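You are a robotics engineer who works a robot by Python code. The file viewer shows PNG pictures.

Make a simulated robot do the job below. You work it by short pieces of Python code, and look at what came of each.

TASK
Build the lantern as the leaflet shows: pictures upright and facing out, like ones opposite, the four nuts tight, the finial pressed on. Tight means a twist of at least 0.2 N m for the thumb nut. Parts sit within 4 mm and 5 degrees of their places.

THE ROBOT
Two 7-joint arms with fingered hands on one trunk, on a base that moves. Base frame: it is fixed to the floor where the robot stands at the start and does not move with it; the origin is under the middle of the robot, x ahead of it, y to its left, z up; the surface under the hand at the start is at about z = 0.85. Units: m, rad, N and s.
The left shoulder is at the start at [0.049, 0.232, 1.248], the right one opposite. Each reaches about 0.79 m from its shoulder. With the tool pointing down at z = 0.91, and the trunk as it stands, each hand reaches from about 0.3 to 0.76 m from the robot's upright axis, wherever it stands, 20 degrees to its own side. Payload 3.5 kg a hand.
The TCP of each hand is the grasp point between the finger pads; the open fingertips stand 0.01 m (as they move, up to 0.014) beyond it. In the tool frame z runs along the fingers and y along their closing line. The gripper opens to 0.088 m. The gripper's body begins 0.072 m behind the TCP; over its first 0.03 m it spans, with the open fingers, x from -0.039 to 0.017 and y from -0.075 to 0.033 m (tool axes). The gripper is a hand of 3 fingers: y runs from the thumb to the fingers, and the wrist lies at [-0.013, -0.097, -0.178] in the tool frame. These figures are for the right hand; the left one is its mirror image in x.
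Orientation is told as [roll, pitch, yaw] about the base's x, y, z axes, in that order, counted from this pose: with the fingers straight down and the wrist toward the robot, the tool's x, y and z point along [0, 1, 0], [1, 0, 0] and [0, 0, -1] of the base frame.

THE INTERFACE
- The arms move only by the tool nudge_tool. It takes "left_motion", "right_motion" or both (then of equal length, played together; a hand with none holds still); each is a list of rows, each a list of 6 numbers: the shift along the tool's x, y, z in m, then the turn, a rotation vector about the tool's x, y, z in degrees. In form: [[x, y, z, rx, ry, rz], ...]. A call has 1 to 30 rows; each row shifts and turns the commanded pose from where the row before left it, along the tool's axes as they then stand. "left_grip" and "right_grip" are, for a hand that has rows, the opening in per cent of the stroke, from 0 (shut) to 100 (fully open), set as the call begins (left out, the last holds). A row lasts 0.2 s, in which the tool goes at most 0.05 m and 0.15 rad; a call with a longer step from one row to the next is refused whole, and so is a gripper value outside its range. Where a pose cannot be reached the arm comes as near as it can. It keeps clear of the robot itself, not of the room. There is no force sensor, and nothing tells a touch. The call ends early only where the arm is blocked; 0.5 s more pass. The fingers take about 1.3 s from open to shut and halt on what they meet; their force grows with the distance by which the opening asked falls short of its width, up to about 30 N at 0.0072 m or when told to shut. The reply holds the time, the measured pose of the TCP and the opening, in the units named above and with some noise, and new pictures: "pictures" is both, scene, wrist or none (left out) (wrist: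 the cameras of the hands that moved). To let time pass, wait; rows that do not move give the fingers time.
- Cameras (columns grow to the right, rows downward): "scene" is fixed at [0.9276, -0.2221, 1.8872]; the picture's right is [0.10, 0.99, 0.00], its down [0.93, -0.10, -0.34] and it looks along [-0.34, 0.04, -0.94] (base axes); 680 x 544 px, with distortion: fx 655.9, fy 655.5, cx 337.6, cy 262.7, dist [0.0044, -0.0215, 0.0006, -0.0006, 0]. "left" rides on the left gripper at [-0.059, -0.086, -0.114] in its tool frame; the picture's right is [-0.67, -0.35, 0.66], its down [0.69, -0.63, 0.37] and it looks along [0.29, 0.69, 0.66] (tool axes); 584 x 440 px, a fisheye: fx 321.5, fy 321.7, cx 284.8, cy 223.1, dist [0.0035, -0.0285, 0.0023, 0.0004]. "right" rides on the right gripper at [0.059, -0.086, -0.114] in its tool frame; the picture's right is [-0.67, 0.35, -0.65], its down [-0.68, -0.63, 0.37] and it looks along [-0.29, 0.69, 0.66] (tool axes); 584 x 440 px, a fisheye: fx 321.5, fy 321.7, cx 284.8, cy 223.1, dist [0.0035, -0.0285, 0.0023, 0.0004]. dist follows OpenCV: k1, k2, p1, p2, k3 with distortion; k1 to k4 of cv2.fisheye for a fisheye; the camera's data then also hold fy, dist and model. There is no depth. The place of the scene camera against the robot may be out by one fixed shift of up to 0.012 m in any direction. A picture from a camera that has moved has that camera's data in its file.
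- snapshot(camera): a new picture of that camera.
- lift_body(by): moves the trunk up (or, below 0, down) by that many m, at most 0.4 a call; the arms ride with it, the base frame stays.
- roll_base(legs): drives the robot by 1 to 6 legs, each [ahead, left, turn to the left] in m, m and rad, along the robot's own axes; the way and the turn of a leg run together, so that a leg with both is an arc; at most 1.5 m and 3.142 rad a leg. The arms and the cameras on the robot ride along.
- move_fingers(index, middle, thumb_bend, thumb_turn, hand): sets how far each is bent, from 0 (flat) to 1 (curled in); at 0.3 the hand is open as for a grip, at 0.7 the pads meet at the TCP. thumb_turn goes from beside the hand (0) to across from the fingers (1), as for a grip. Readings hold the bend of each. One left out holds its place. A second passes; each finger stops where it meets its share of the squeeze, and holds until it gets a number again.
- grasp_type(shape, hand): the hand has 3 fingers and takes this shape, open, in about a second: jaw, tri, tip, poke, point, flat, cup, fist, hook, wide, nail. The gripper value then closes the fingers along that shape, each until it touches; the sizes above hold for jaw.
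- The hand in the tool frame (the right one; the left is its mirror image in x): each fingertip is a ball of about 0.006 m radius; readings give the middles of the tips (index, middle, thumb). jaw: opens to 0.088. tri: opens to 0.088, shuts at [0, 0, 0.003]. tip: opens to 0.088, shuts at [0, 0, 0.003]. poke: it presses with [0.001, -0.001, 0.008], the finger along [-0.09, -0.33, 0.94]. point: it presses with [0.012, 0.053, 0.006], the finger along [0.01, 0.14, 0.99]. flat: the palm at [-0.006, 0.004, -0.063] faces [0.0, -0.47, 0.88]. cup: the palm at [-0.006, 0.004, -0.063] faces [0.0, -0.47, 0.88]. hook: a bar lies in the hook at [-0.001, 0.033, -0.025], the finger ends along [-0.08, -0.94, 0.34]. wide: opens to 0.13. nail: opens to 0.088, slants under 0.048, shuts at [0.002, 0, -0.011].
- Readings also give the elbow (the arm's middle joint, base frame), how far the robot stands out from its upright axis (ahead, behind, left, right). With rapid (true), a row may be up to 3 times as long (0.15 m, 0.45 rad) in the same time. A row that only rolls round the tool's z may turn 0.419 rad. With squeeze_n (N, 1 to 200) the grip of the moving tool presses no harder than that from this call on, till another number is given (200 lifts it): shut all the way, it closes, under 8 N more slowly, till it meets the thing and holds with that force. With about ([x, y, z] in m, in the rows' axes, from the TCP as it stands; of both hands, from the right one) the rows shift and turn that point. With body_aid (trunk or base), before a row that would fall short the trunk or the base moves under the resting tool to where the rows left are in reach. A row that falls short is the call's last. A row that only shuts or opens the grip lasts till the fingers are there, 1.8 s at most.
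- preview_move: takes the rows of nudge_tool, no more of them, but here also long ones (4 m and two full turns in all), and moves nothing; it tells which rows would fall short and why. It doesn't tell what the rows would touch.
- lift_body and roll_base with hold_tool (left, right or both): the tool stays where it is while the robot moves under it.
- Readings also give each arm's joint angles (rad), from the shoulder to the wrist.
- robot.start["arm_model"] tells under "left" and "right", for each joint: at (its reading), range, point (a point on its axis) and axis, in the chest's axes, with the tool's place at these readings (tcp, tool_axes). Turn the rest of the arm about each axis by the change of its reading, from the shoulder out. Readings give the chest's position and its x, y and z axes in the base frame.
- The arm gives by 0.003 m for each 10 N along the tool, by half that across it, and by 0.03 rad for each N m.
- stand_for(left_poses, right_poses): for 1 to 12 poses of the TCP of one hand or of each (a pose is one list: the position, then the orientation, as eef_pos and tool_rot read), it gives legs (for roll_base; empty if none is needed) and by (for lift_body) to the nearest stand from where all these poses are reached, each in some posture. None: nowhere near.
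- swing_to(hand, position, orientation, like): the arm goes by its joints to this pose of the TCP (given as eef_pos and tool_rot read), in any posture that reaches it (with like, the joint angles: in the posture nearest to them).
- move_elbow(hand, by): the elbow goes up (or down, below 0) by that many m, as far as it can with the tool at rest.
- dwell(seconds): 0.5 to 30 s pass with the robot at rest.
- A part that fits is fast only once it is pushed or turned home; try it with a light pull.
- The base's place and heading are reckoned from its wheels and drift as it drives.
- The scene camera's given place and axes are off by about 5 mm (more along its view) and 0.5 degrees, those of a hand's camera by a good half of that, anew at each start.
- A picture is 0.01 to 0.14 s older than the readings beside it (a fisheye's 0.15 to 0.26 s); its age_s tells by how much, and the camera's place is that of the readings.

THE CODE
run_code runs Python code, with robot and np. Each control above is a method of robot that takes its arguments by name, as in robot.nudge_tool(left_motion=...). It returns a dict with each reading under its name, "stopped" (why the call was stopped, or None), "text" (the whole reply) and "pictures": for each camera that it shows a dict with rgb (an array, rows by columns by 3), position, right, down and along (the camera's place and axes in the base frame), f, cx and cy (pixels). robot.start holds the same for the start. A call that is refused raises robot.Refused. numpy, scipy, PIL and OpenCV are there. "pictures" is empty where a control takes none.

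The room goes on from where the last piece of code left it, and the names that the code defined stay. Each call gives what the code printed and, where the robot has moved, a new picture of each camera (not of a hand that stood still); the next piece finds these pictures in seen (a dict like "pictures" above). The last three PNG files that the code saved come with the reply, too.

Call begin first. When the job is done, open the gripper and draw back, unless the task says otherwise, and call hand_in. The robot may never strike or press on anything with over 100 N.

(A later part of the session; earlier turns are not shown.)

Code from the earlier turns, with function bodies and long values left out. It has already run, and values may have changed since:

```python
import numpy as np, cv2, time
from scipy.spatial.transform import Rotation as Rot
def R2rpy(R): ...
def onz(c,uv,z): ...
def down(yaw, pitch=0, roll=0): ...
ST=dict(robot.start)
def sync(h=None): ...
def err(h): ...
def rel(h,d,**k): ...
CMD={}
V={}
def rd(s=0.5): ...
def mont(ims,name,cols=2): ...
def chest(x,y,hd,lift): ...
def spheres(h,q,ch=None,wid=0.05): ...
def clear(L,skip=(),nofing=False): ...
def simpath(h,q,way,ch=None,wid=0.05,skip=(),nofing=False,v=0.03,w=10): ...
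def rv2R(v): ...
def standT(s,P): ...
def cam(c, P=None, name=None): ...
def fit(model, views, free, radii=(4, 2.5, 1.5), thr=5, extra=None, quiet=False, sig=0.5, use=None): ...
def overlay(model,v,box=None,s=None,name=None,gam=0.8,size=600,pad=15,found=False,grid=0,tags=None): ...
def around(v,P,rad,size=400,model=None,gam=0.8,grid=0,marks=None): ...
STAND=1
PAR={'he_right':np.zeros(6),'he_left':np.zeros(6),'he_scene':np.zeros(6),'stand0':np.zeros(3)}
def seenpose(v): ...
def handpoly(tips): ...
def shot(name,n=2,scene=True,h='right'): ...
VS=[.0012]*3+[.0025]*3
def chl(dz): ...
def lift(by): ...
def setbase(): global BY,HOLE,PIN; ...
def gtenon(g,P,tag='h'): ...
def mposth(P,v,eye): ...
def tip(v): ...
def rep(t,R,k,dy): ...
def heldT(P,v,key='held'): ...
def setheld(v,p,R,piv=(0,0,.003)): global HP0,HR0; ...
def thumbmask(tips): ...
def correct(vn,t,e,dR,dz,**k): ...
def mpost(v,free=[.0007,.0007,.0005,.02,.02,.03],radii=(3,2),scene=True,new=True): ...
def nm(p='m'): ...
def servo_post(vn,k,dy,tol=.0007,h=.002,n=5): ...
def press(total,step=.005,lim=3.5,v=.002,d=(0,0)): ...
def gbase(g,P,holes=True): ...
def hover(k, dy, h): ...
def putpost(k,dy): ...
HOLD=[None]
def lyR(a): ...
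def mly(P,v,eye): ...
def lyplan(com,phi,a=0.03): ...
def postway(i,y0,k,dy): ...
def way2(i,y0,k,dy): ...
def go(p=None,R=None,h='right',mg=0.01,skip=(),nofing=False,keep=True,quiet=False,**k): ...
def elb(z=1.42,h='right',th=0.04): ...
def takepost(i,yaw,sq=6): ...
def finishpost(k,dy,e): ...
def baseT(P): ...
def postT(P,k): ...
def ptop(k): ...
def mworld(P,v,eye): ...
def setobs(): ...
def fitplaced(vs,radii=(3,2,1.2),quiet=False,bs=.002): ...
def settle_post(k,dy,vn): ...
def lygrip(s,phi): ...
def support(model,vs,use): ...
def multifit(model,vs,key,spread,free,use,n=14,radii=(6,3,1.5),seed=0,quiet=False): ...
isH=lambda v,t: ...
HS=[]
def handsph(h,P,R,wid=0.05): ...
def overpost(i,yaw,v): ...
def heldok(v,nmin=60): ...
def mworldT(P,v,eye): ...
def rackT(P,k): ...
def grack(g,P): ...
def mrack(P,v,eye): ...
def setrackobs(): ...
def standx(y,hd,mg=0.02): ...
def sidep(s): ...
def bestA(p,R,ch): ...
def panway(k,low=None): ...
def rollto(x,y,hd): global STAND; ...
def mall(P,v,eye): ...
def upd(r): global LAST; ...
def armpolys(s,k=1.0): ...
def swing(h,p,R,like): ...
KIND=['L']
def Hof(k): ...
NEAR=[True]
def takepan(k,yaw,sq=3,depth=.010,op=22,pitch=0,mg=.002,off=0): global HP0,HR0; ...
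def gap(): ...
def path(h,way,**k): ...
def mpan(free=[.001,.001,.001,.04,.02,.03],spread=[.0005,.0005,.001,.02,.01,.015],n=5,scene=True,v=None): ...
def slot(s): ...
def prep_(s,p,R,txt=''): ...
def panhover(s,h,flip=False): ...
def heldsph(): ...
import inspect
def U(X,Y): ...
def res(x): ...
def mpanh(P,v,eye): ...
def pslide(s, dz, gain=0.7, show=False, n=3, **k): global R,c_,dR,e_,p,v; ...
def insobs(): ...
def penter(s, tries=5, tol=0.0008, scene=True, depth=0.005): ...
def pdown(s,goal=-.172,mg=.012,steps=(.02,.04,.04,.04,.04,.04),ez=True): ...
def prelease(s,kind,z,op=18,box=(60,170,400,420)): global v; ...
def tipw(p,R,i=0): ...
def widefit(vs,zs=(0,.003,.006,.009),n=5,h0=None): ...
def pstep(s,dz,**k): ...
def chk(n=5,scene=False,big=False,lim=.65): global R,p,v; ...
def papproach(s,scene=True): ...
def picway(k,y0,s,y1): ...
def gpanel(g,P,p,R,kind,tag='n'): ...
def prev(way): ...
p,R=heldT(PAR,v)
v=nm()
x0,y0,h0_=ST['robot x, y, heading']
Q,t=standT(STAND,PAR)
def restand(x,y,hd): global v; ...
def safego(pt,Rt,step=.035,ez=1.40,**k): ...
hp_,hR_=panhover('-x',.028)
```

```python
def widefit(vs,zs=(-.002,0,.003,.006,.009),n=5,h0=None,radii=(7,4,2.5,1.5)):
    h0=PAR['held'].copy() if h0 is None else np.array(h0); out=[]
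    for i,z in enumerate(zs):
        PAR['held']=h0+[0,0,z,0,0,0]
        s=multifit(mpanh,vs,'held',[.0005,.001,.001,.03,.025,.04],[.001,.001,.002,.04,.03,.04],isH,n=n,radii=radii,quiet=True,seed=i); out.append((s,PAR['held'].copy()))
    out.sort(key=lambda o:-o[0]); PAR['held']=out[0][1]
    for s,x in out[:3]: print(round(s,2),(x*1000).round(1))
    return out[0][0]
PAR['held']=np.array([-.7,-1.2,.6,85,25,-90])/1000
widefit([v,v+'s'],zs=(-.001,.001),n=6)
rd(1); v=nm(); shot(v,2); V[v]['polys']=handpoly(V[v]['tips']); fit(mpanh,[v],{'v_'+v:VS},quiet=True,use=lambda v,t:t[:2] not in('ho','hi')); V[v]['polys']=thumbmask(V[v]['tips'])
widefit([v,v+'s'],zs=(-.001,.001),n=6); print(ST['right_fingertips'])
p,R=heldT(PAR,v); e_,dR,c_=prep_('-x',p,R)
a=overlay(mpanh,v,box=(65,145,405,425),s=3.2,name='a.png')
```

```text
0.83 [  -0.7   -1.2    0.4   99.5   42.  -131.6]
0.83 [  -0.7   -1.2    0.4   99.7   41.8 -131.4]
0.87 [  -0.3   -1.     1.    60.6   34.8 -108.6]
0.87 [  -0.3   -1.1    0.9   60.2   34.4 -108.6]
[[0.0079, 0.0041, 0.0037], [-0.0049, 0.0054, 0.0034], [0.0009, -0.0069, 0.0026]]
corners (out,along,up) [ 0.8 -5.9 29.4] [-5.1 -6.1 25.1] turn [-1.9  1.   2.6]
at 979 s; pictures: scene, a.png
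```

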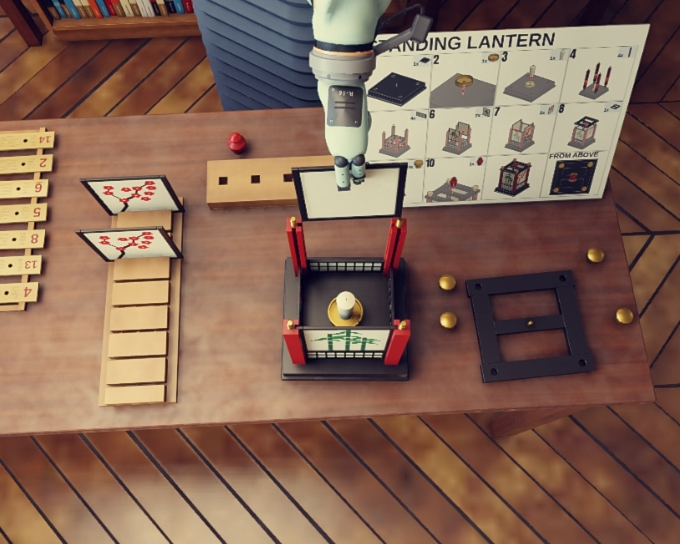

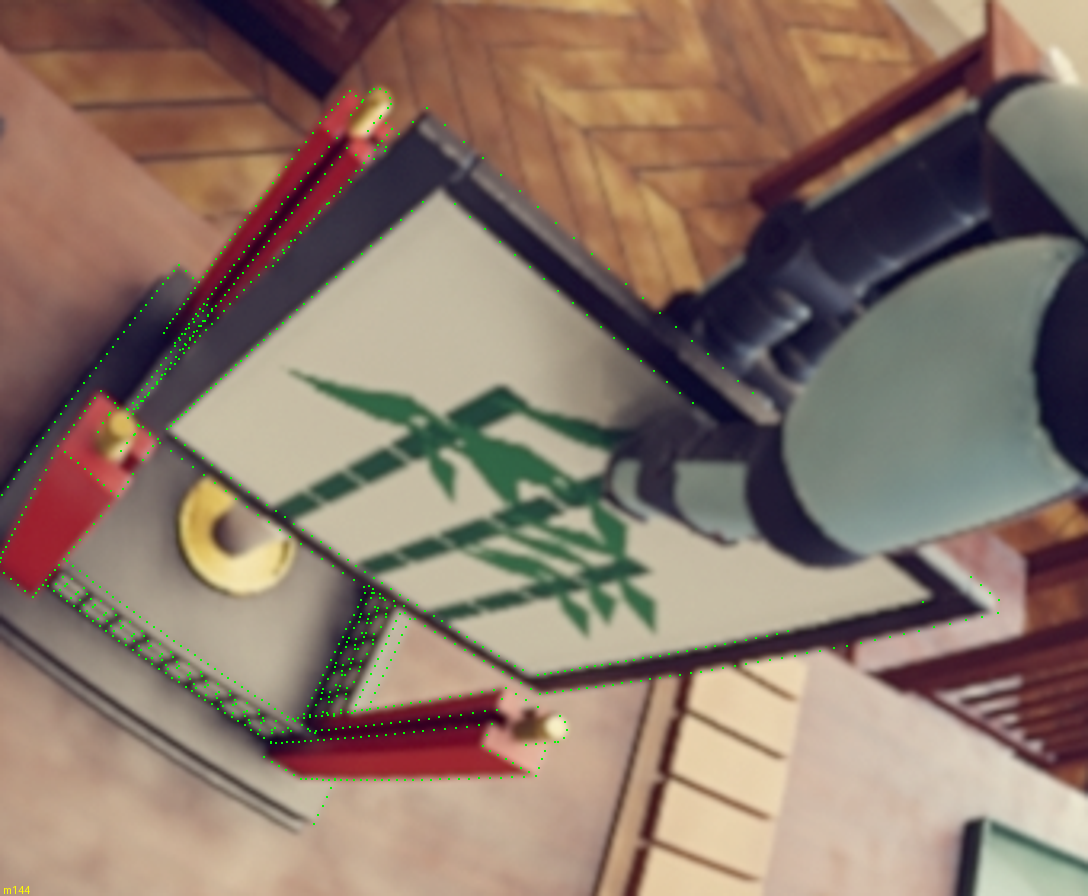

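```python
names=[]
for i in range(6):
    rd(.5); v=nm(); shot(v,1,scene=False); names.append((v,ST['t'],ST['right_fingertips'],ST['right_bend']))
for v,t_,tips,b in names:
    V[v]['polys']=thumbmask(V[v]['tips']); PAR['v_'+v]=PAR['v_m144'].copy()
    s=multifit(mpanh,[v],'held',[.0003,.0005,.0005,.02,.015,.025],[.001,.001,.001,.04,.03,.04],isH,n=4,radii=(7,4,2.5,1.5),quiet=True)
    print(v,t_,round(s,2),(PAR['held']*1000).round(1),tips,b)
```

```text
m145 979.6 0.85 [  -0.4   -0.6    1.7   61.4   34.2 -106.7] [[0.0079, 0.0041, 0.0037], [-0.0049, 0.0054, 0.0034], [0.0009, -0.0069, 0.0026]] [0.7, 0.69, 0.7, 1.0]
m146 980.7 0.84 [  -0.4   -0.5    1.8   61.9   33.7 -106.2] [[0.0079, 0.0041, 0.0037], [-0.0049, 0.0054, 0.0034], [0.0009, -0.0069, 0.0026]] [0.7, 0.69, 0.7, 1.0]
m147 981.7 0.84 [  -0.5   -0.4    1.9   62.5   33.9 -105.8] [[0.0079, 0.0041, 0.0037], [-0.0049, 0.0054, 0.0034], [0.0009, -0.0069, 0.0026]] [0.7, 0.69, 0.7, 1.0]
m148 982.7 0.85 [  -0.5   -0.4    1.9   62.2   34.  -105.8] [[0.0079, 0.0041, 0.0037], [-0.0049, 0.0054, 0.0034], [0.0009, -0.0069, 0.0026]] [0.7, 0.69, 0.7, 1.0]
m149 983.7 0.85 [  -0.5   -0.4    1.9   62.4   33.6 -105.7] [[0.0079, 0.0041, 0.0037], [-0.0049, 0.0054, 0.0034], [0.0009, -0.0069, 0.0026]] [0.7, 0.69, 0.7, 1.0]
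m150 984.8 0.84 [  -0.5   -0.4    1.9   62.6   33.6 -105.7] [[0.0079, 0.0041, 0.0037], [-0.0049, 0.0054, 0.0034], [0.0009, -0.0069, 0.0026]] [0.7, 0.69, 0.7, 1.0]
at 985 s; pictures: scene
```

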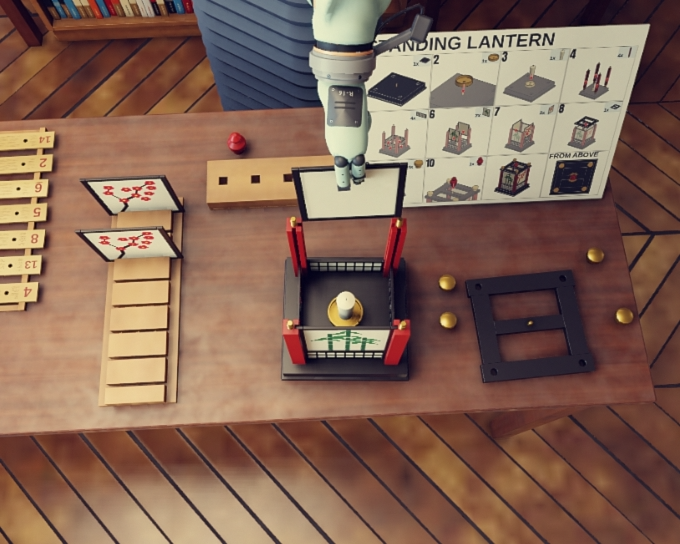

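```python
LIM=[.76]
def refit(scene,n=4):
    global v,p,R
    h0=PAR['held'].copy(); v=nm(); shot(v,1,scene=scene)
    _,p,R,su=mpan(free=[.001,.001,.002,.04,.02,.03],spread=[.0003,.0005,.001,.02,.01,.02],n=n,scene=scene,v=v)
    if su<LIM[0]:
        h1=PAR['held'].copy(); vs=[v]+[v+'s']*scene; s2=widefit(vs,zs=(-.001,.001,.005),h0=h0,n=4)
        if s2<su: PAR['held']=h1
        else: fit(mpanh,vs,{'held':[.0005]*3+[.01]*3,'v_'+v:VS},radii=(1.2,),quiet=True,thr=4)
        su=max(su,s2); p,R=heldT(PAR,v)
    return su
def pstep(s,dz,gain=1.,rot=True,scene=False,show=True,box=(65,145,405,425),**k):
    global e_,dR,c_
    m_,Rs=slot(s); k.setdefault('v',.002); k.setdefault('w',1.0)
    correct(v,p,(p-m_)*gain,dR if rot else np.eye(3),dz,quiet=True,**k)
    su=refit(scene); print(v,ST['t'],'err',err('right')[0].round(1),round(su,2),(PAR['held']*1000).round(1),'elz',round(ST['right_elbow'][2],2)); e_,dR,c_=prep_(s,p,R)
    assert ST['right_elbow'][2]>1.27
    if show: overlay(mpanh,v,box=box,s=3.2,name='a.png')
refit(True); e_,dR,c_=prep_('-x',p,R)
print(papproach('-x')); print(ST['right_fingertips'])
```

```text
corners (out,along,up) [ 0.7 -5.9 29.5] [-5.3 -6.1 25.2] turn [-1.9  1.   2.7] 
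m152 986.9 err [ 1.5  1.3 -1.7] 0.84 [  -0.5   -1.2    0.8   56.5   37.2 -109.8] elz 1.42
corners (out,along,up) [-1.8 -0.5 22.5] [-1.9 -0.5 23. ] turn [0.2 0.2 0.1] 
m153 988.0 err [ 1.   0.9 -0.9] 0.84 [  -0.5   -1.2    0.8   56.5   37.5 -110.2] elz 1.42
corners (out,along,up) [-1.5 -0.6 21.6] [-0.5 -0.6 21.1] turn [-0.2  0.2 -0.5] 
m154 989.2 err [ 0.9  1.2 -1.3] 0.86 [  -0.5   -1.1    1.    56.    37.8 -108.9] elz 1.42
corners (out,along,up) [ 0.2 -0.7 21.1] [-0.3 -0.7 21. ] turn [-0.1 -0.1  0.2] 
m155 990.0 err [ 1.   1.1 -1.4] 0.84 [ -0.1  -0.8   1.   68.5   6.2 -68. ] elz 1.42
corners (out,along,up) [-0.9  3.3 19.2] [ 4.   3.1 22.8] turn [ 1.6 -0.9 -2.2] 
m156 992.0 err [ 0.7  1.9 -0.8] 0.83 [  0.   -0.8   1.1  69.6   4.6 -64.8] elz 1.41
corners (out,along,up) [-1.4  1.9  4.3] [3.7 1.7 8. ] turn [ 1.7 -0.9 -2.3] 
touched?
False
[[0.0089, 0.0045, 0.0041], [-0.0049, 0.0054, 0.0034], [0.0009, -0.0069, 0.0026]]
at 992 s; pictures: scene, right
```

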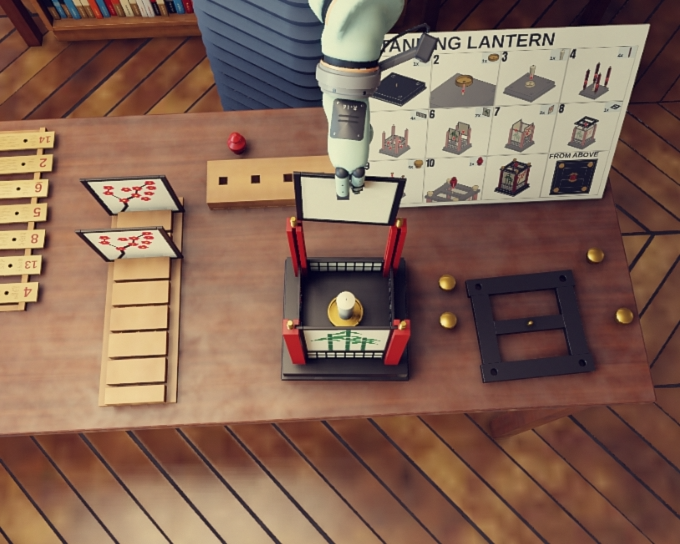

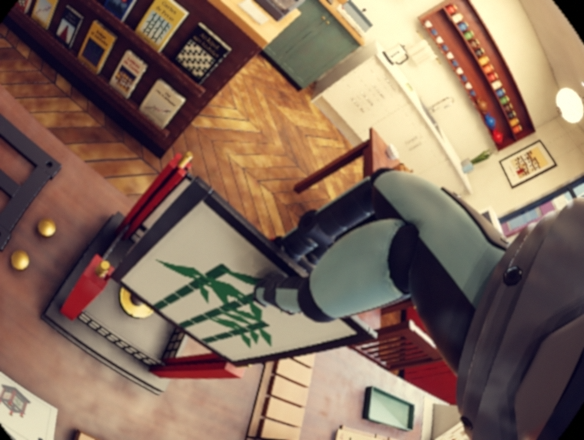

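```python
m_,Rs=slot('-x'); rel('right',-Rs[:,1]*e_[1]+[0,0,.001],v=.002,quiet=True); refit(True); e_,dR,c_=prep_('-x',p,R)
pstep('-x',0,scene=True,show=False)
if np.abs(c_[:,0]).max()<.0025: print(penter('-x'))
```

```text
corners (out,along,up) [-0.4 -1.4  5.9] [ 3.9 -1.5  8.2] turn [ 1. -1. -2.] 
m158 994.6 err [ 1.2  1.6 -1.6] 0.81 [ -0.2  -1.    0.8  72.9  16.2 -68.9] elz 1.41
corners (out,along,up) [-1.5  0.6  6.9] [-0.7  0.6  7.5] turn [ 0.3  0.2 -0.4] 
m159 996.0 err [ 1.4  1.4 -0.1] 0.78 [  0.5  -1.    0.8  73.   10.3 -65.2] elz 1.41
corners (out,along,up) [0.1 0.9 1.7] [0.1 0.9 2.2] turn [ 0.2 -0.1 -0. ] 
m160 997.0 err [ 1.2  0.9 -0.2] 0.83 [  0.2  -0.8   1.1  74.3  12.7 -66.2] elz 1.41
corners (out,along,up) [ 0.2 -0.3  2.3] [ 0.1 -0.3  1.5] turn [-0.3 -0.2  0. ] 
m161 998.5 err [ 0.7  0.6 -1.7] 0.82 [  0.3  -0.7   1.3  74.5  10.4 -63.9] elz 1.41
corners (out,along,up) [ 0.3 -0.3 -5.4] [ 0.6 -0.3 -5.8] turn [-0.2 -0.2 -0.1] 
True
at 999 s; pictures: scene, right, a.png
```

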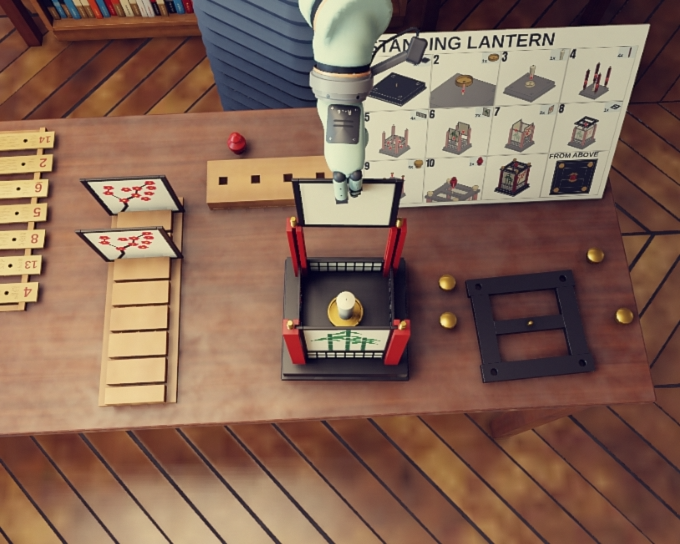

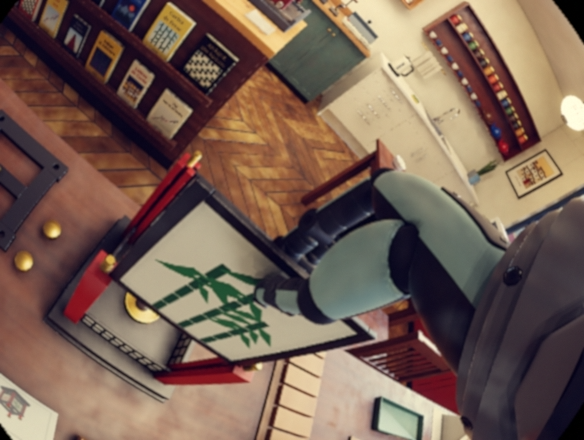

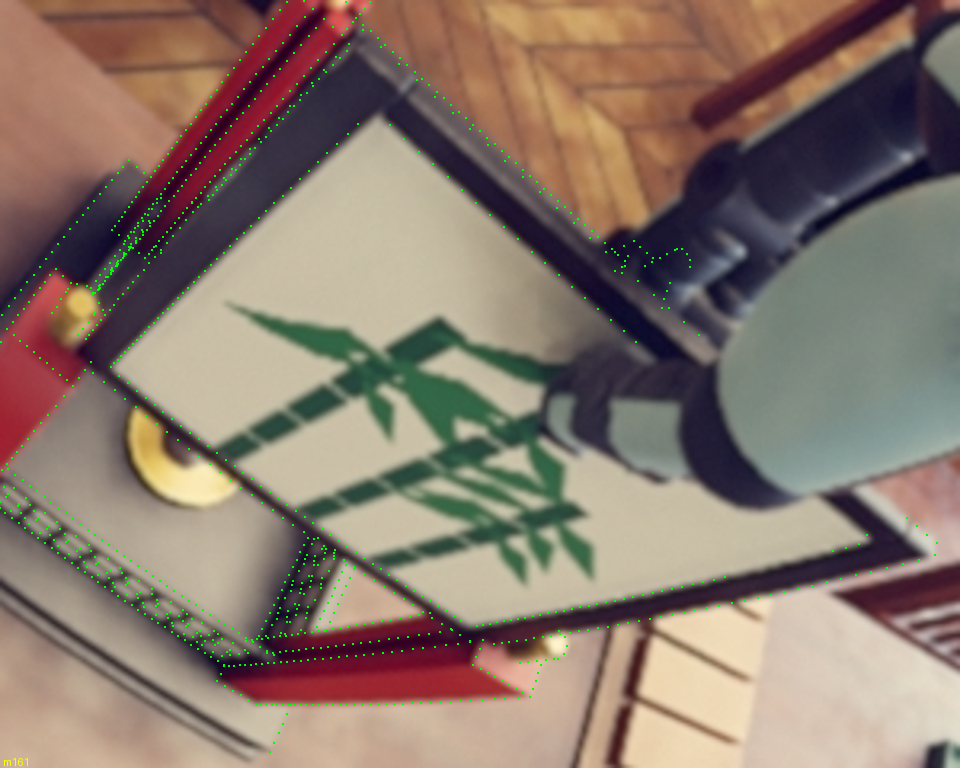

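```python
def pslide(s,dz,gain=.7,**k):
    global e_,dR,c_
    m_,Rs=slot(s); k.setdefault('v',.008); H=Hof(KIND[0]); e=p+R[:,2]*(H-.015)-m_
    rel('right',[-e[0]*gain,-e[1]*gain,dz],quiet=True,**k)
    su=refit(False,n=3)
    print(v,ST['t'],'err',err('right')[0].round(1),round(su,2),(PAR['held']*1000).round(1),'top',(Rs.T@(p+R[:,2]*(H-.015)-m_)*1000).round(1),'elz',round(ST['right_elbow'][2],2)); e_,dR,c_=prep_(s,p,R)
    return su
LIM[0]=.7
ok=pdown('-x',goal=-.137,steps=(.015,.03,.03,.03,.03,.03)); print(ST['right_joint angles'],ST['right_elbow'])
```

```text
m162 1000.1 err [ 1.7  0.6 -0.4] 0.76 [  0.1  -0.6   1.5  79.   10.7 -65.6] top [ -1.4   0.  102.9] elz 1.4
corners (out,along,up) [ -0.3  -0.4 -20.8] [ -0.2  -0.4 -21.3] turn [-0.2 -0.5 -0.1] 
m163 1001.9 err [ 0.2  3.  -2.1] 0.78 [  0.1  -0.6   1.5  66.8  10.6 -67.7] top [ 0.4 -0.3 72.6] elz 1.39
corners (out,along,up) [  0.1  -0.6 -51.2] [  0.   -0.6 -51.5] turn [-0.1  0.1  0. ] 
m164 1003.6 err [ 0.3  2.4 -0.3] 0.84 [ -0.1  -0.4   1.7  67.4   6.9 -68.9] top [ 1.8 -0.7 43.7] elz 1.37
corners (out,along,up) [  1.2  -0.7 -80.3] [  1.   -0.7 -80.2] turn [0.  0.3 0.1] 
m165 1005.4 err [ 0.9  2.2 -0.3] 0.82 [ -0.6  -0.5   1.6  77.8   5.1 -66.3] top [-0.8  0.4 14. ] elz 1.35
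corners (out,along,up) [  -0.3    1.  -110.3] [   0.     1.  -109.7] turn [ 0.3 -0.3 -0.1] 
0.71 [ -0.7  -0.3   1.9  78.    7.  -60.2]
0.68 [ -0.6  -0.8   5.6  89.5  11.1 -70.4]
0.68 [ -0.5  -0.9   0.8  81.2   8.4 -72.1]
m166 1007.1 err [ 2.4  2.1 -2. ] 0.71 [ -0.6  -0.3   1.9  77.3   5.8 -60.4] top [ -1.3   0.4 -15.4] elz 1.34
corners (out,along,up) [  -1.     0.9 -139.7] [   0.     0.9 -139.2] turn [ 0.2 -0.4 -0.5] 
bottom at -139.4 (0.041, 'fing', 'P--')
[1.627, -0.03, 2.267, 1.899, 2.112, 0.73, 2.119] [0.2469, -0.0296, 1.3355]
at 1007 s; pictures: scene, right
```

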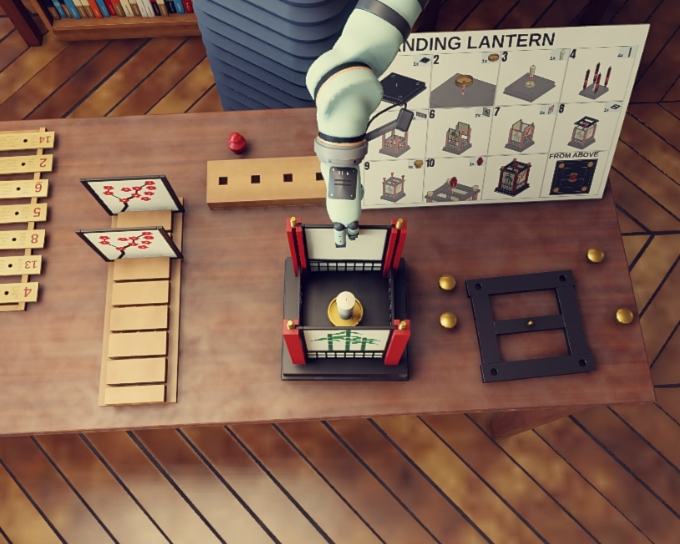

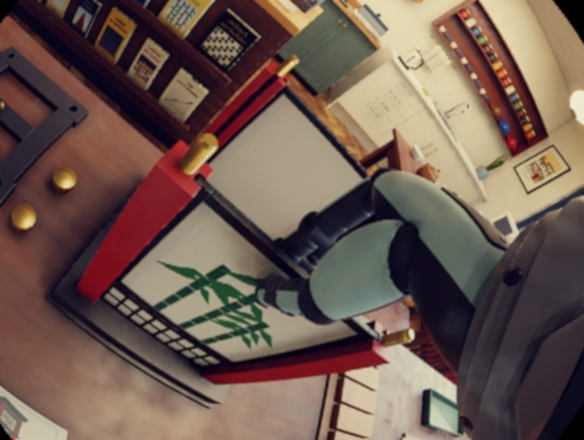

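```python
prelease('-x','P',.05,op=20,box=(60,100,430,430))
rel('right',(0,0,.04),v=.01,quiet=True); safego(CMD['right'][0]+[0,0,.07],CMD['right'][1],v=.02)
q_=np.array(ST['right_joint angles']); print(q_,ST['chest position'])
way=[(np.array([.58,-.38,1.17]),down(0))]+picway('N1',-2.5,'+y',90)
for i in (3,4,5,6,7): print(i,simpath('right',q_,way[:i],wid=.016,skip=('kN1',),ch=chl(-.04)))
prev(way)
```

```text
r at [ 0.5885 -0.1717  1.0579] [-0.2 -4.1 -9.6] err [ 2.4  2.2 -1.9] [ 0.3 -0.1  0.2] w 0.0166 t 1008.7
r at [ 0.5877 -0.1705  1.1697] [-0.1 -4.1 -9.7] err [ 1.6  3.4 -0.1] w 0.0164 q [2.1 0.2 2.4 2.  1.9 0.4 2. ] elz 1.5 (0.145, 'palm', 'P--')
[2.112 0.237 2.443 1.977 1.871 0.429 2.042] [-0.0852, -0.2221, 1.3384]
3 {'mm': 0.03, 'm6': 1.12, 'n6': 0.54, 'cl': (0.042, 'thumb', 'P--'), 'ez': 1.42, 'qend': array([1.89, 1.51, 2.54, 1.88, 2.11, 0.89, 0.36])}
4 {'mm': 0.03, 'm6': 1.12, 'n6': 0.54, 'cl': (0.042, 'thumb', 'P--'), 'ez': 1.42, 'qend': array([2.29, 1.08, 1.84, 2.04, 1.58, 1.05, 0.92])}
5 {'mm': 0.03, 'm6': 1.33, 'n6': 0.54, 'cl': (0.042, 'thumb', 'P--'), 'ez': 1.42, 'qend': array([2.48, 1.03, 1.9 , 1.64, 0.93, 1.33, 0.89])}
6 {'mm': 0.03, 'm6': 1.6, 'n6': 0.54, 'cl': (0.042, 'thumb', 'P--'), 'ez': 1.42, 'qend': array([2.06, 0.89, 2.54, 0.94, 0.71, 1.6 , 0.99])}
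7 {'mm': 0.03, 'm6': 1.6, 'n6': 0.54, 'cl': (0.042, 'thumb', 'P--'), 'ez': 1.35, 'qend': array([1.62, 0.73, 2.54, 0.99, 1.22, 1.52, 0.74])}
every row is in reach
right fingertips at the last pose, as now bent (base frame): [[0.657, -0.094, 1.054], [0.671, -0.095, 1.053], [0.661, -0.125, 1.054]]
at 1014 s; pictures: scene, right, a.png
```

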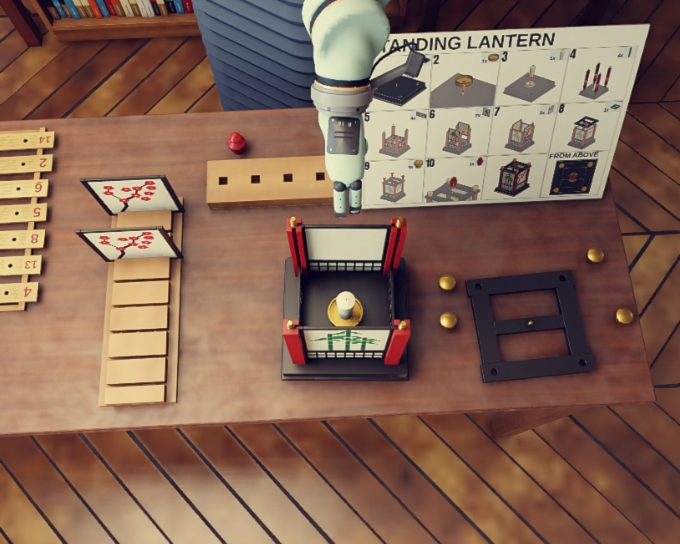

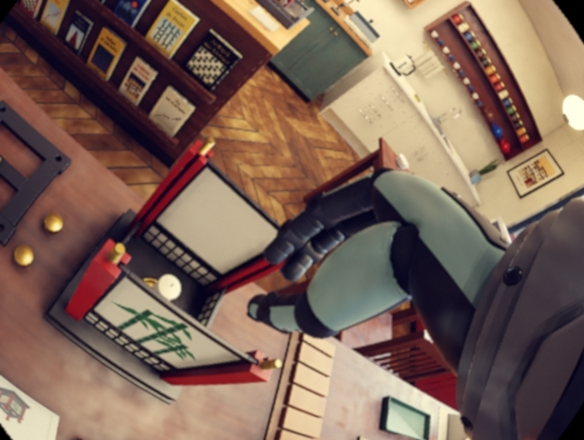

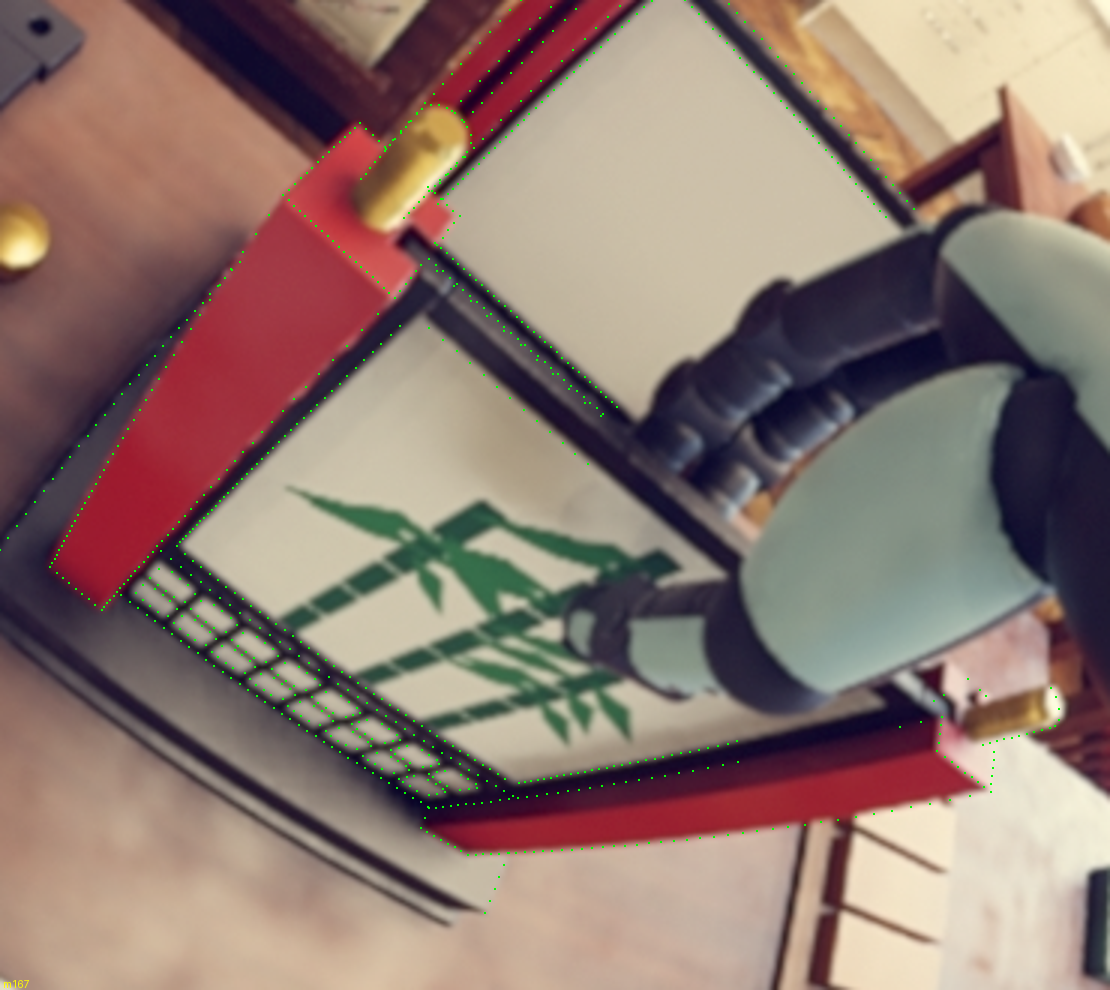

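```python
go([.58,-.38,1.17],down(0),grip=18); lift(-.06); pk,Rk=rackT(PAR,'N1'); go(np.r_[pk[:2],1.08],down(-2.5))
takepan('N1',-2.5,sq=4,depth=.02,op=18,pitch=1.5)
rel('right',(0,0,.01),v=.003,quiet=True); chk(scene=True,lim=.5)
p,R=heldT(PAR,v); print(p,np.degrees(Rot.from_matrix(R).as_rotvec()),PAR['kN1'])
assert p[2]>.861
rel('right',(0,0,.025),v=.004,quiet=True); chk(scene=True,big=True,lim=.6)
rel('right',(.015,0,.06),v=.012,quiet=True); rel('right',(.01,0,.07),v=.015,quiet=True); chk(scene=True,big=True,lim=.7)
a=around(v+'s',p+[0,0,.07],.1,size=800,model=mpanh); a.save('a.png')
```

```text
r at [ 0.5814 -0.3786  1.1684] [ 0.4  0.1 -0.3] err [ 1.4  1.4 -1.6] w 0.0149 q [2.  0.7 2.1 2.  1.8 1.1 1.2] elz 1.49 (9, '', '')
lift None {} [-0.0808, -0.2185, 1.2784]
r at [ 0.5245 -0.4987  1.0767] [ 0.2  0.2 -2.6] err [ 0.3  2.1 -3.3] w 0.0149 q [1.9 1.1 2.1 2.  1.7 1.3 0.8] elz 1.41 (0.142, 'palm', 'kN1')
r at [ 0.5281 -0.4999  1.0094] [ 0.3  1.3 -2.5] err [ 0.9  1.  -3. ] w 0.0149 q [1.7 1.2 2.3 2.  1.9 1.2 0.7] elz 1.38 (0.092, 'palm', 'kN3')
m168 seen-cmd [ 1.7  0.2 -3.6] [ 0.35 -0.04 -0.1 ] fit 316 0.23
r at [ 0.5276 -0.5008  0.9769] [ 0.3  1.3 -2.5] err [ 1.7  0.3 -3.4] w 0.0149 q [1.7 1.2 2.5 1.9 2.  1.2 0.6] elz 1.36 (0.06, 'palm', 'kN3')
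m169 seen-cmd [ 0.3  0.2 -3.8] [ 0.25 -0.21 -0.03] fit 301 0.32
off [-1.   0.  -0.9]
r at [ 0.5274 -0.5005  0.9772] [ 0.3  1.3 -2.5] err [ 1.5  0.6 -3.1] [ 0.3 -0.2 -0. ] w 0.0 t 1027.8
0.0 [[0.0074, 0.0063, 0.0037], [-0.007, 0.0061, 0.004], [0.0, -0.0066, 0.0031]]
m170 1030.4 0.83 [-0.4  0.3  2.5 -7.2 24.2  6.8] tips y [0.0063, 0.0061, -0.0066]
[ 0.5242 -0.4965  0.866 ] [ 1.5411  0.8833 -3.2161] [ 0.5242 -0.5008  0.8555 -0.0446  0.025 ]
m171 1032.7 0.74 [-0.  -1.   3.8 70.  26.5 42.4] tips y [0.0063, 0.0061, -0.007]
m172 1036.1 0.87 [  0.2  -1.    0.1  44.  -33.2  70.7] tips y [0.0063, 0.0053, -0.0074]
at 1036 s; pictures: scene, right, left, a.png
```

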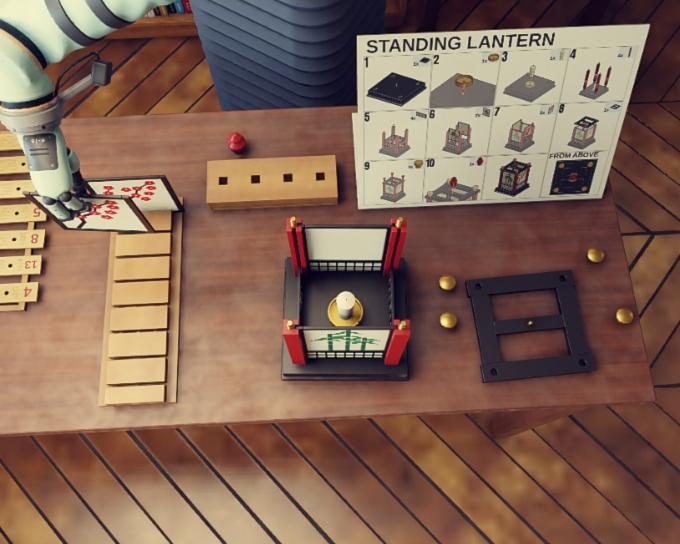

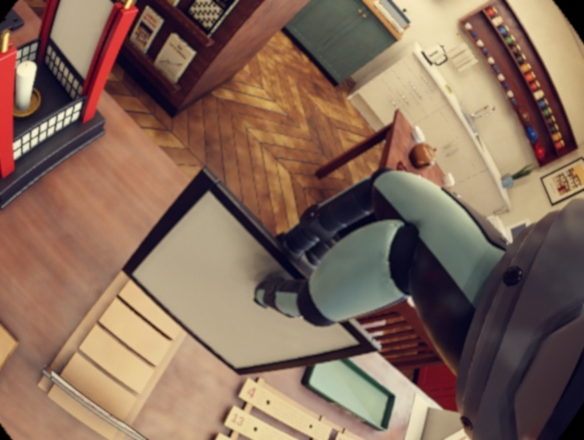

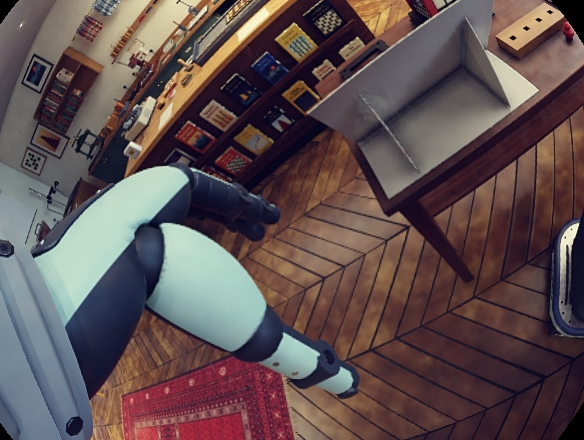

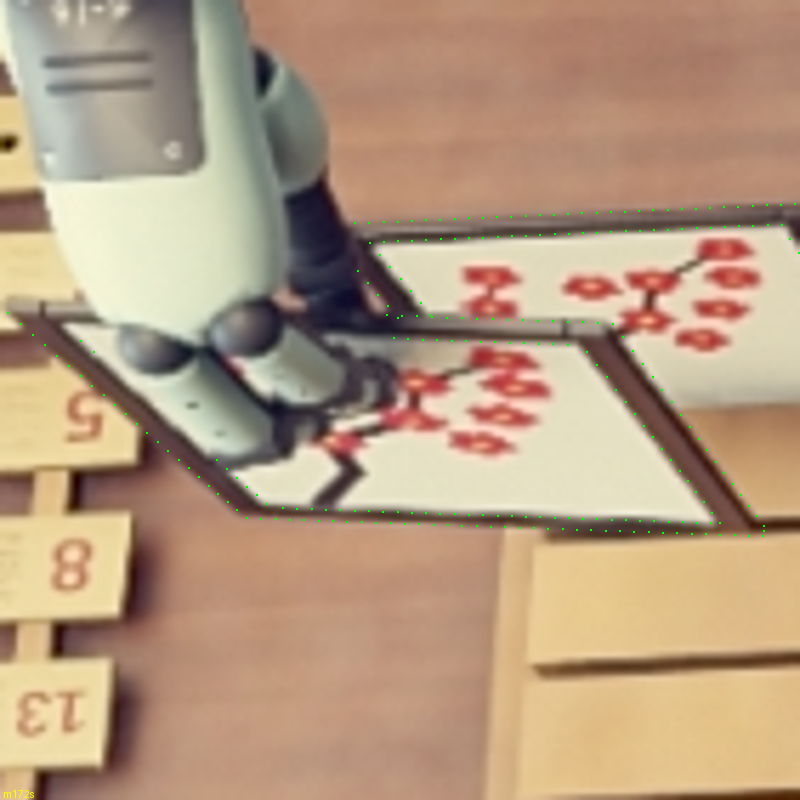

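```python
NEAR[0]=False; heldsph(); lift(.04)
hp_,hR_=panhover('+y',.04); print(hp_,np.degrees(R2rpy(hR_)))
go(np.array([.58,-.46,1.255]),down(10),v=.02); go(np.array([.62,-.37,1.255]),down(55),v=.02,w=6)
safego(np.r_[hp_[:2],1.255],hR_,step=.07,v=.02,w=6)
LIM[0]=.76
refit(True); hp_,hR_=panhover('+y',.028); go(hp_,hR_,v=.006,mg=.003,w=1)
print(refit(True),PAR['held']*1000); e_,dR,c_=prep_('+y',p,R); print('picture faces',R[:,0].round(2))
a=overlay(mpanh,v,box=(65,145,405,425),s=3.2,name='a.png')
```

```text
lift None {} [-0.0839, -0.2229, 1.3187]
[ 0.6638 -0.1077  1.235 ] [ 2.0629 -2.7288 88.5378]
r at [ 0.5805 -0.4588  1.2527] [0.1 0.1 9.9] err [ 0.5  1.2 -2.3] w 0.0003 q [1.8 0.9 1.7 1.8 1.3 1.8 1. ] elz 1.45 (0.164, 'held', 'P--')
r at [ 0.6199 -0.369   1.2524] [ 0.3 -0.3 54.9] err [-0.1  1.  -2.6] w 0.0 q [2.  1.  1.9 1.5 1.  1.9 0.5] elz 1.49 (0.102, 'held', 'P--')
r at [ 0.6638 -0.1059  1.2521] [ 2.2 -3.3 88.5] err [-0.   1.8 -2.9] w 0.0 q [1.8 0.8 2.2 0.9 1.  2.  0.7] elz 1.44 (0.043, 'held', 'P++')
0.78 [ 0.3 -0.1  0.9 87.4 21.6 95.2]
0.78 [ 0.3 -0.1  0.8 87.2 21.4 94.8]
0.56 [ 0.6 -2.7  5.4 51.1 21.7 93.3]
r at [ 0.6635 -0.1077  1.2227] [-0.9 -5.3 89.9] err [-0.5  1.  -1.1] w 0.0003 q [1.8 0.7 2.2 1.  1.1 2.  0.6] elz 1.43 (0.013, 'held', 'P-+')
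0.7630010030776407 [ 0.2216 -0.2802  0.6382 90.1838 25.0046 86.5848]
corners (out,along,up) [ 3.5  1.  27. ] [ 2.8  1.  27.8] turn [0.4 0.  0.3] 
picture faces [ 0.09  1.   -0.  ]
at 1049 s; pictures: scene, right, left, a.png
```

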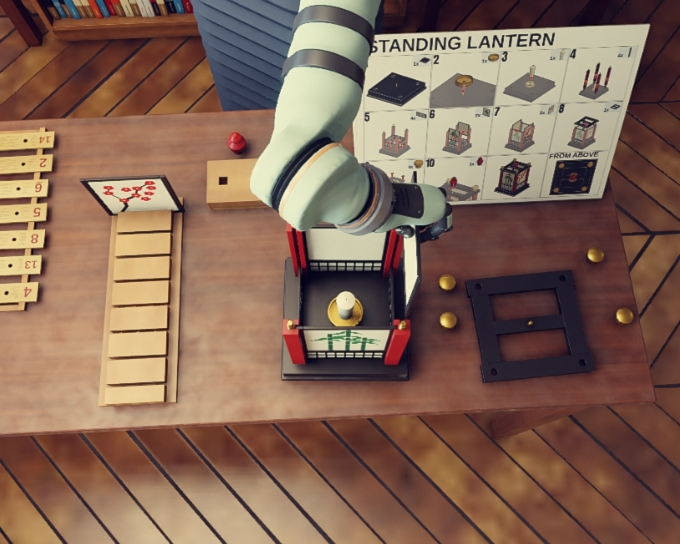

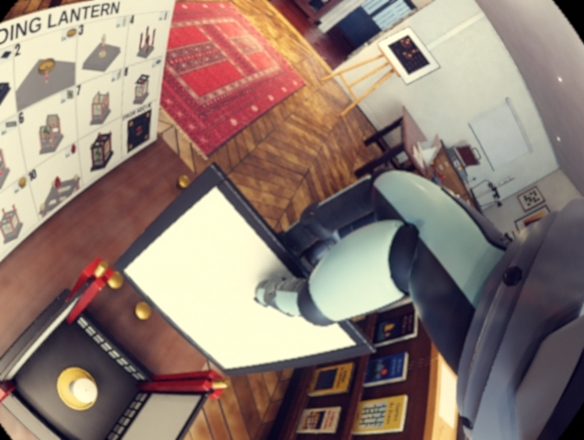

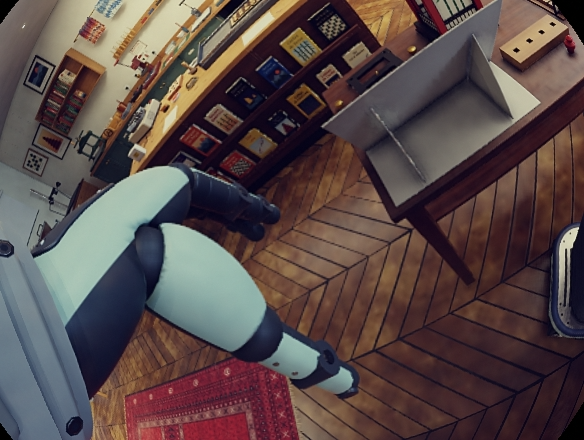

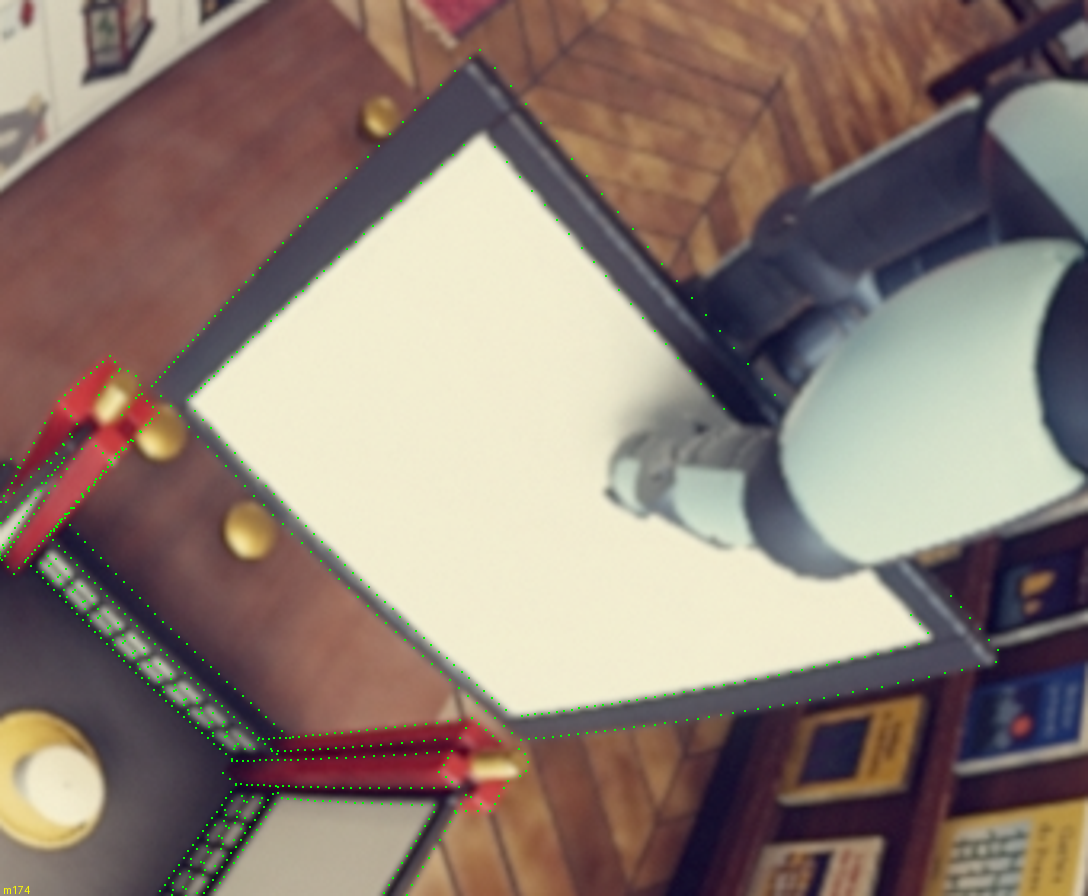

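```python
def papproach(s,scene=True):
    HS[:]=[]
    for i in range(6):
        pstep(s,-(c_[:,2].min()-.021),gain=.85,scene=scene,show=False,v=.003)
        if abs(e_[1])<.0008 and np.abs(c_[:,0]).max()<.0012: break
    else: print('not centred'); return False
    h0=PAR['held'].copy()
    pstep(s,-(c_[:,2].min()-.004),gain=.5,rot=False,scene=scene,show=False,v=.003)
    if np.abs(PAR['held'][3:]-h0[3:]).max()>.035 or np.abs(c_[:,0]).max()>.003: print('touched?'); return False
    return penter(s,scene=scene)
LIM[0]=.68
print(papproach('+y')); print(ST['right_fingertips'])
```

```text
m175 1050.5 err [-0.2  1.9 -1.4] 0.76 [-0.2 -0.6  0.7 97.6 14.  45.1] elz 1.43
corners (out,along,up) [ 2.  -2.2 21.3] [-3.9 -2.3 19.5] turn [-0.8  0.5  2.6] 
m176 1051.9 err [ 0.7  1.9 -0.9] 0.75 [-0.2 -0.5  0.8 99.4 13.7 43.2] elz 1.43
corners (out,along,up) [ 0.1 -1.8 23. ] [-0.1 -1.8 22.5] turn [-0.2  0.1  0.1] 
0.66 [-0.2 -0.3  1.8 74.7  8.4 49.6]
0.65 [-0.2 -0.2  1.8 74.3  8.4 50.6]
0.63 [-0.2 -0.   2.3 73.4  8.  56.3]
m177 1052.8 err [ 1.   0.3 -1.6] 0.66 [-0.2 -0.2  1.8 74.9  8.2 49.8] elz 1.43
corners (out,along,up) [ 1.6 -1.2 20.9] [ 2.  -1.2 19.7] turn [-0.5 -1.6 -0.2] 
m178 1054.1 err [-0.1  1.9 -1.1] 0.76 [ 0.1 -0.7  1.4 32.4  3.7 54.1] elz 1.43
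corners (out,along,up) [ 4.7  0.6 22.5] [ 5.8  0.6 22.4] turn [-0.1 -2.3 -0.5] 
m179 1055.5 err [-1.1  1.  -0.8] 0.77 [ 0.2 -0.8  1.2 29.6  2.8 54.8] elz 1.43
corners (out,along,up) [ 1.9  0.8 22. ] [ 2.2  0.8 21.9] turn [-0.  -0.4 -0.2] 
m180 1056.4 err [-1.2  1.1 -0.6] 0.75 [ 0.1 -0.5  1.7 29.8  2.2 56.3] elz 1.42
corners (out,along,up) [-0.3 -0.2 19.6] [ 0.2 -0.2 19.5] turn [-0.   0.1 -0.2] 
m181 1058.5 err [-1.5  2.5 -0.9] 0.75 [ 0.  -0.5  1.6 28.7  2.6 56. ] elz 1.41
corners (out,along,up) [ 0.1 -0.1  4.3] [ 0.4 -0.1  4.3] turn [-0.   0.1 -0.1] 
m182 1060.4 err [ 0.   1.6 -1.4] 0.75 [ 0.  -1.2  0.4 36.9 24.6 38.1] elz 1.41
corners (out,along,up) [-0.1  1.5 -6.3] [-2.   1.5 -3.2] turn [1.4 0.7 0.9] 
True
[[0.0084, 0.0063, 0.0034], [-0.0084, 0.0051, 0.0041], [0.0003, -0.0068, 0.0035]]
at 1060 s; pictures: scene, right, a.png
```

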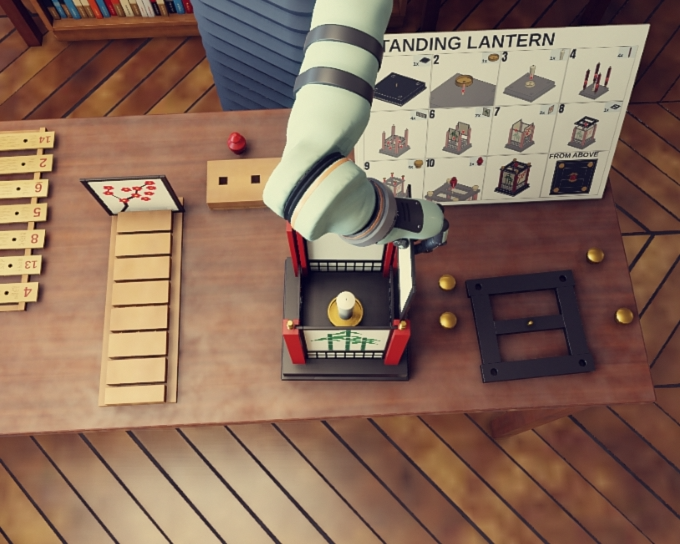

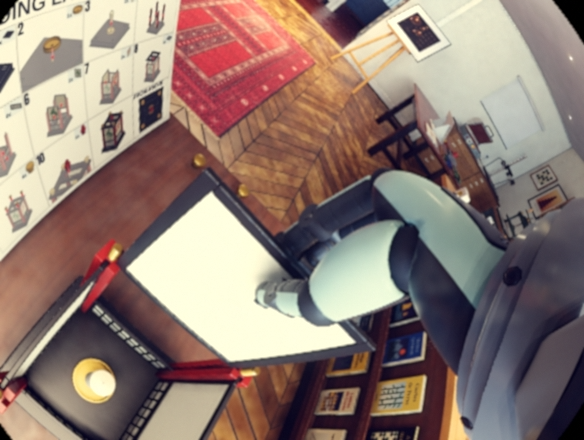

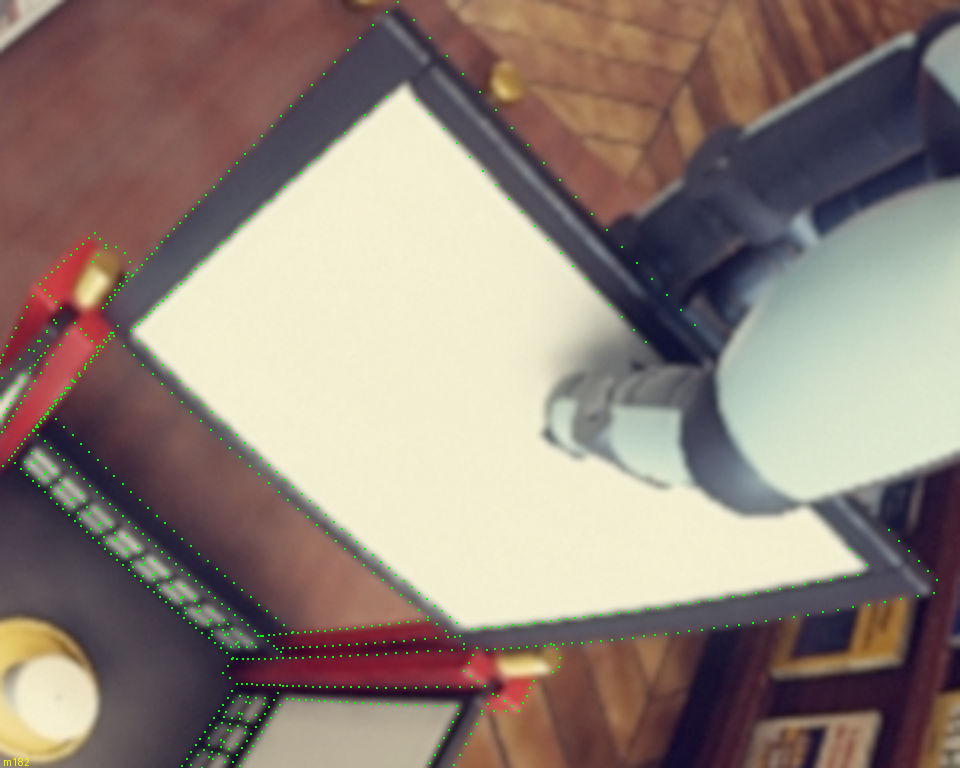

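```python
print(refit(True),PAR['held']*1000); e_,dR,c_=prep_('+y',p,R)
ims=[around(v,ptop(k),.022,size=450,model=mdl,gam=.7) for k in('-+','++') for mdl in(None,mpanh)]
mont(ims,'a.png',cols=2)
```

```text
0.7551804380546101 [-0.0158 -0.9179  0.7177 38.4096 24.6577 39.1878]
corners (out,along,up) [-0.3  1.6 -6.3] [-2.2  1.5 -3.3] turn [1.4 0.7 0.9]
at 1061 s; pictures: scene, a.png
```

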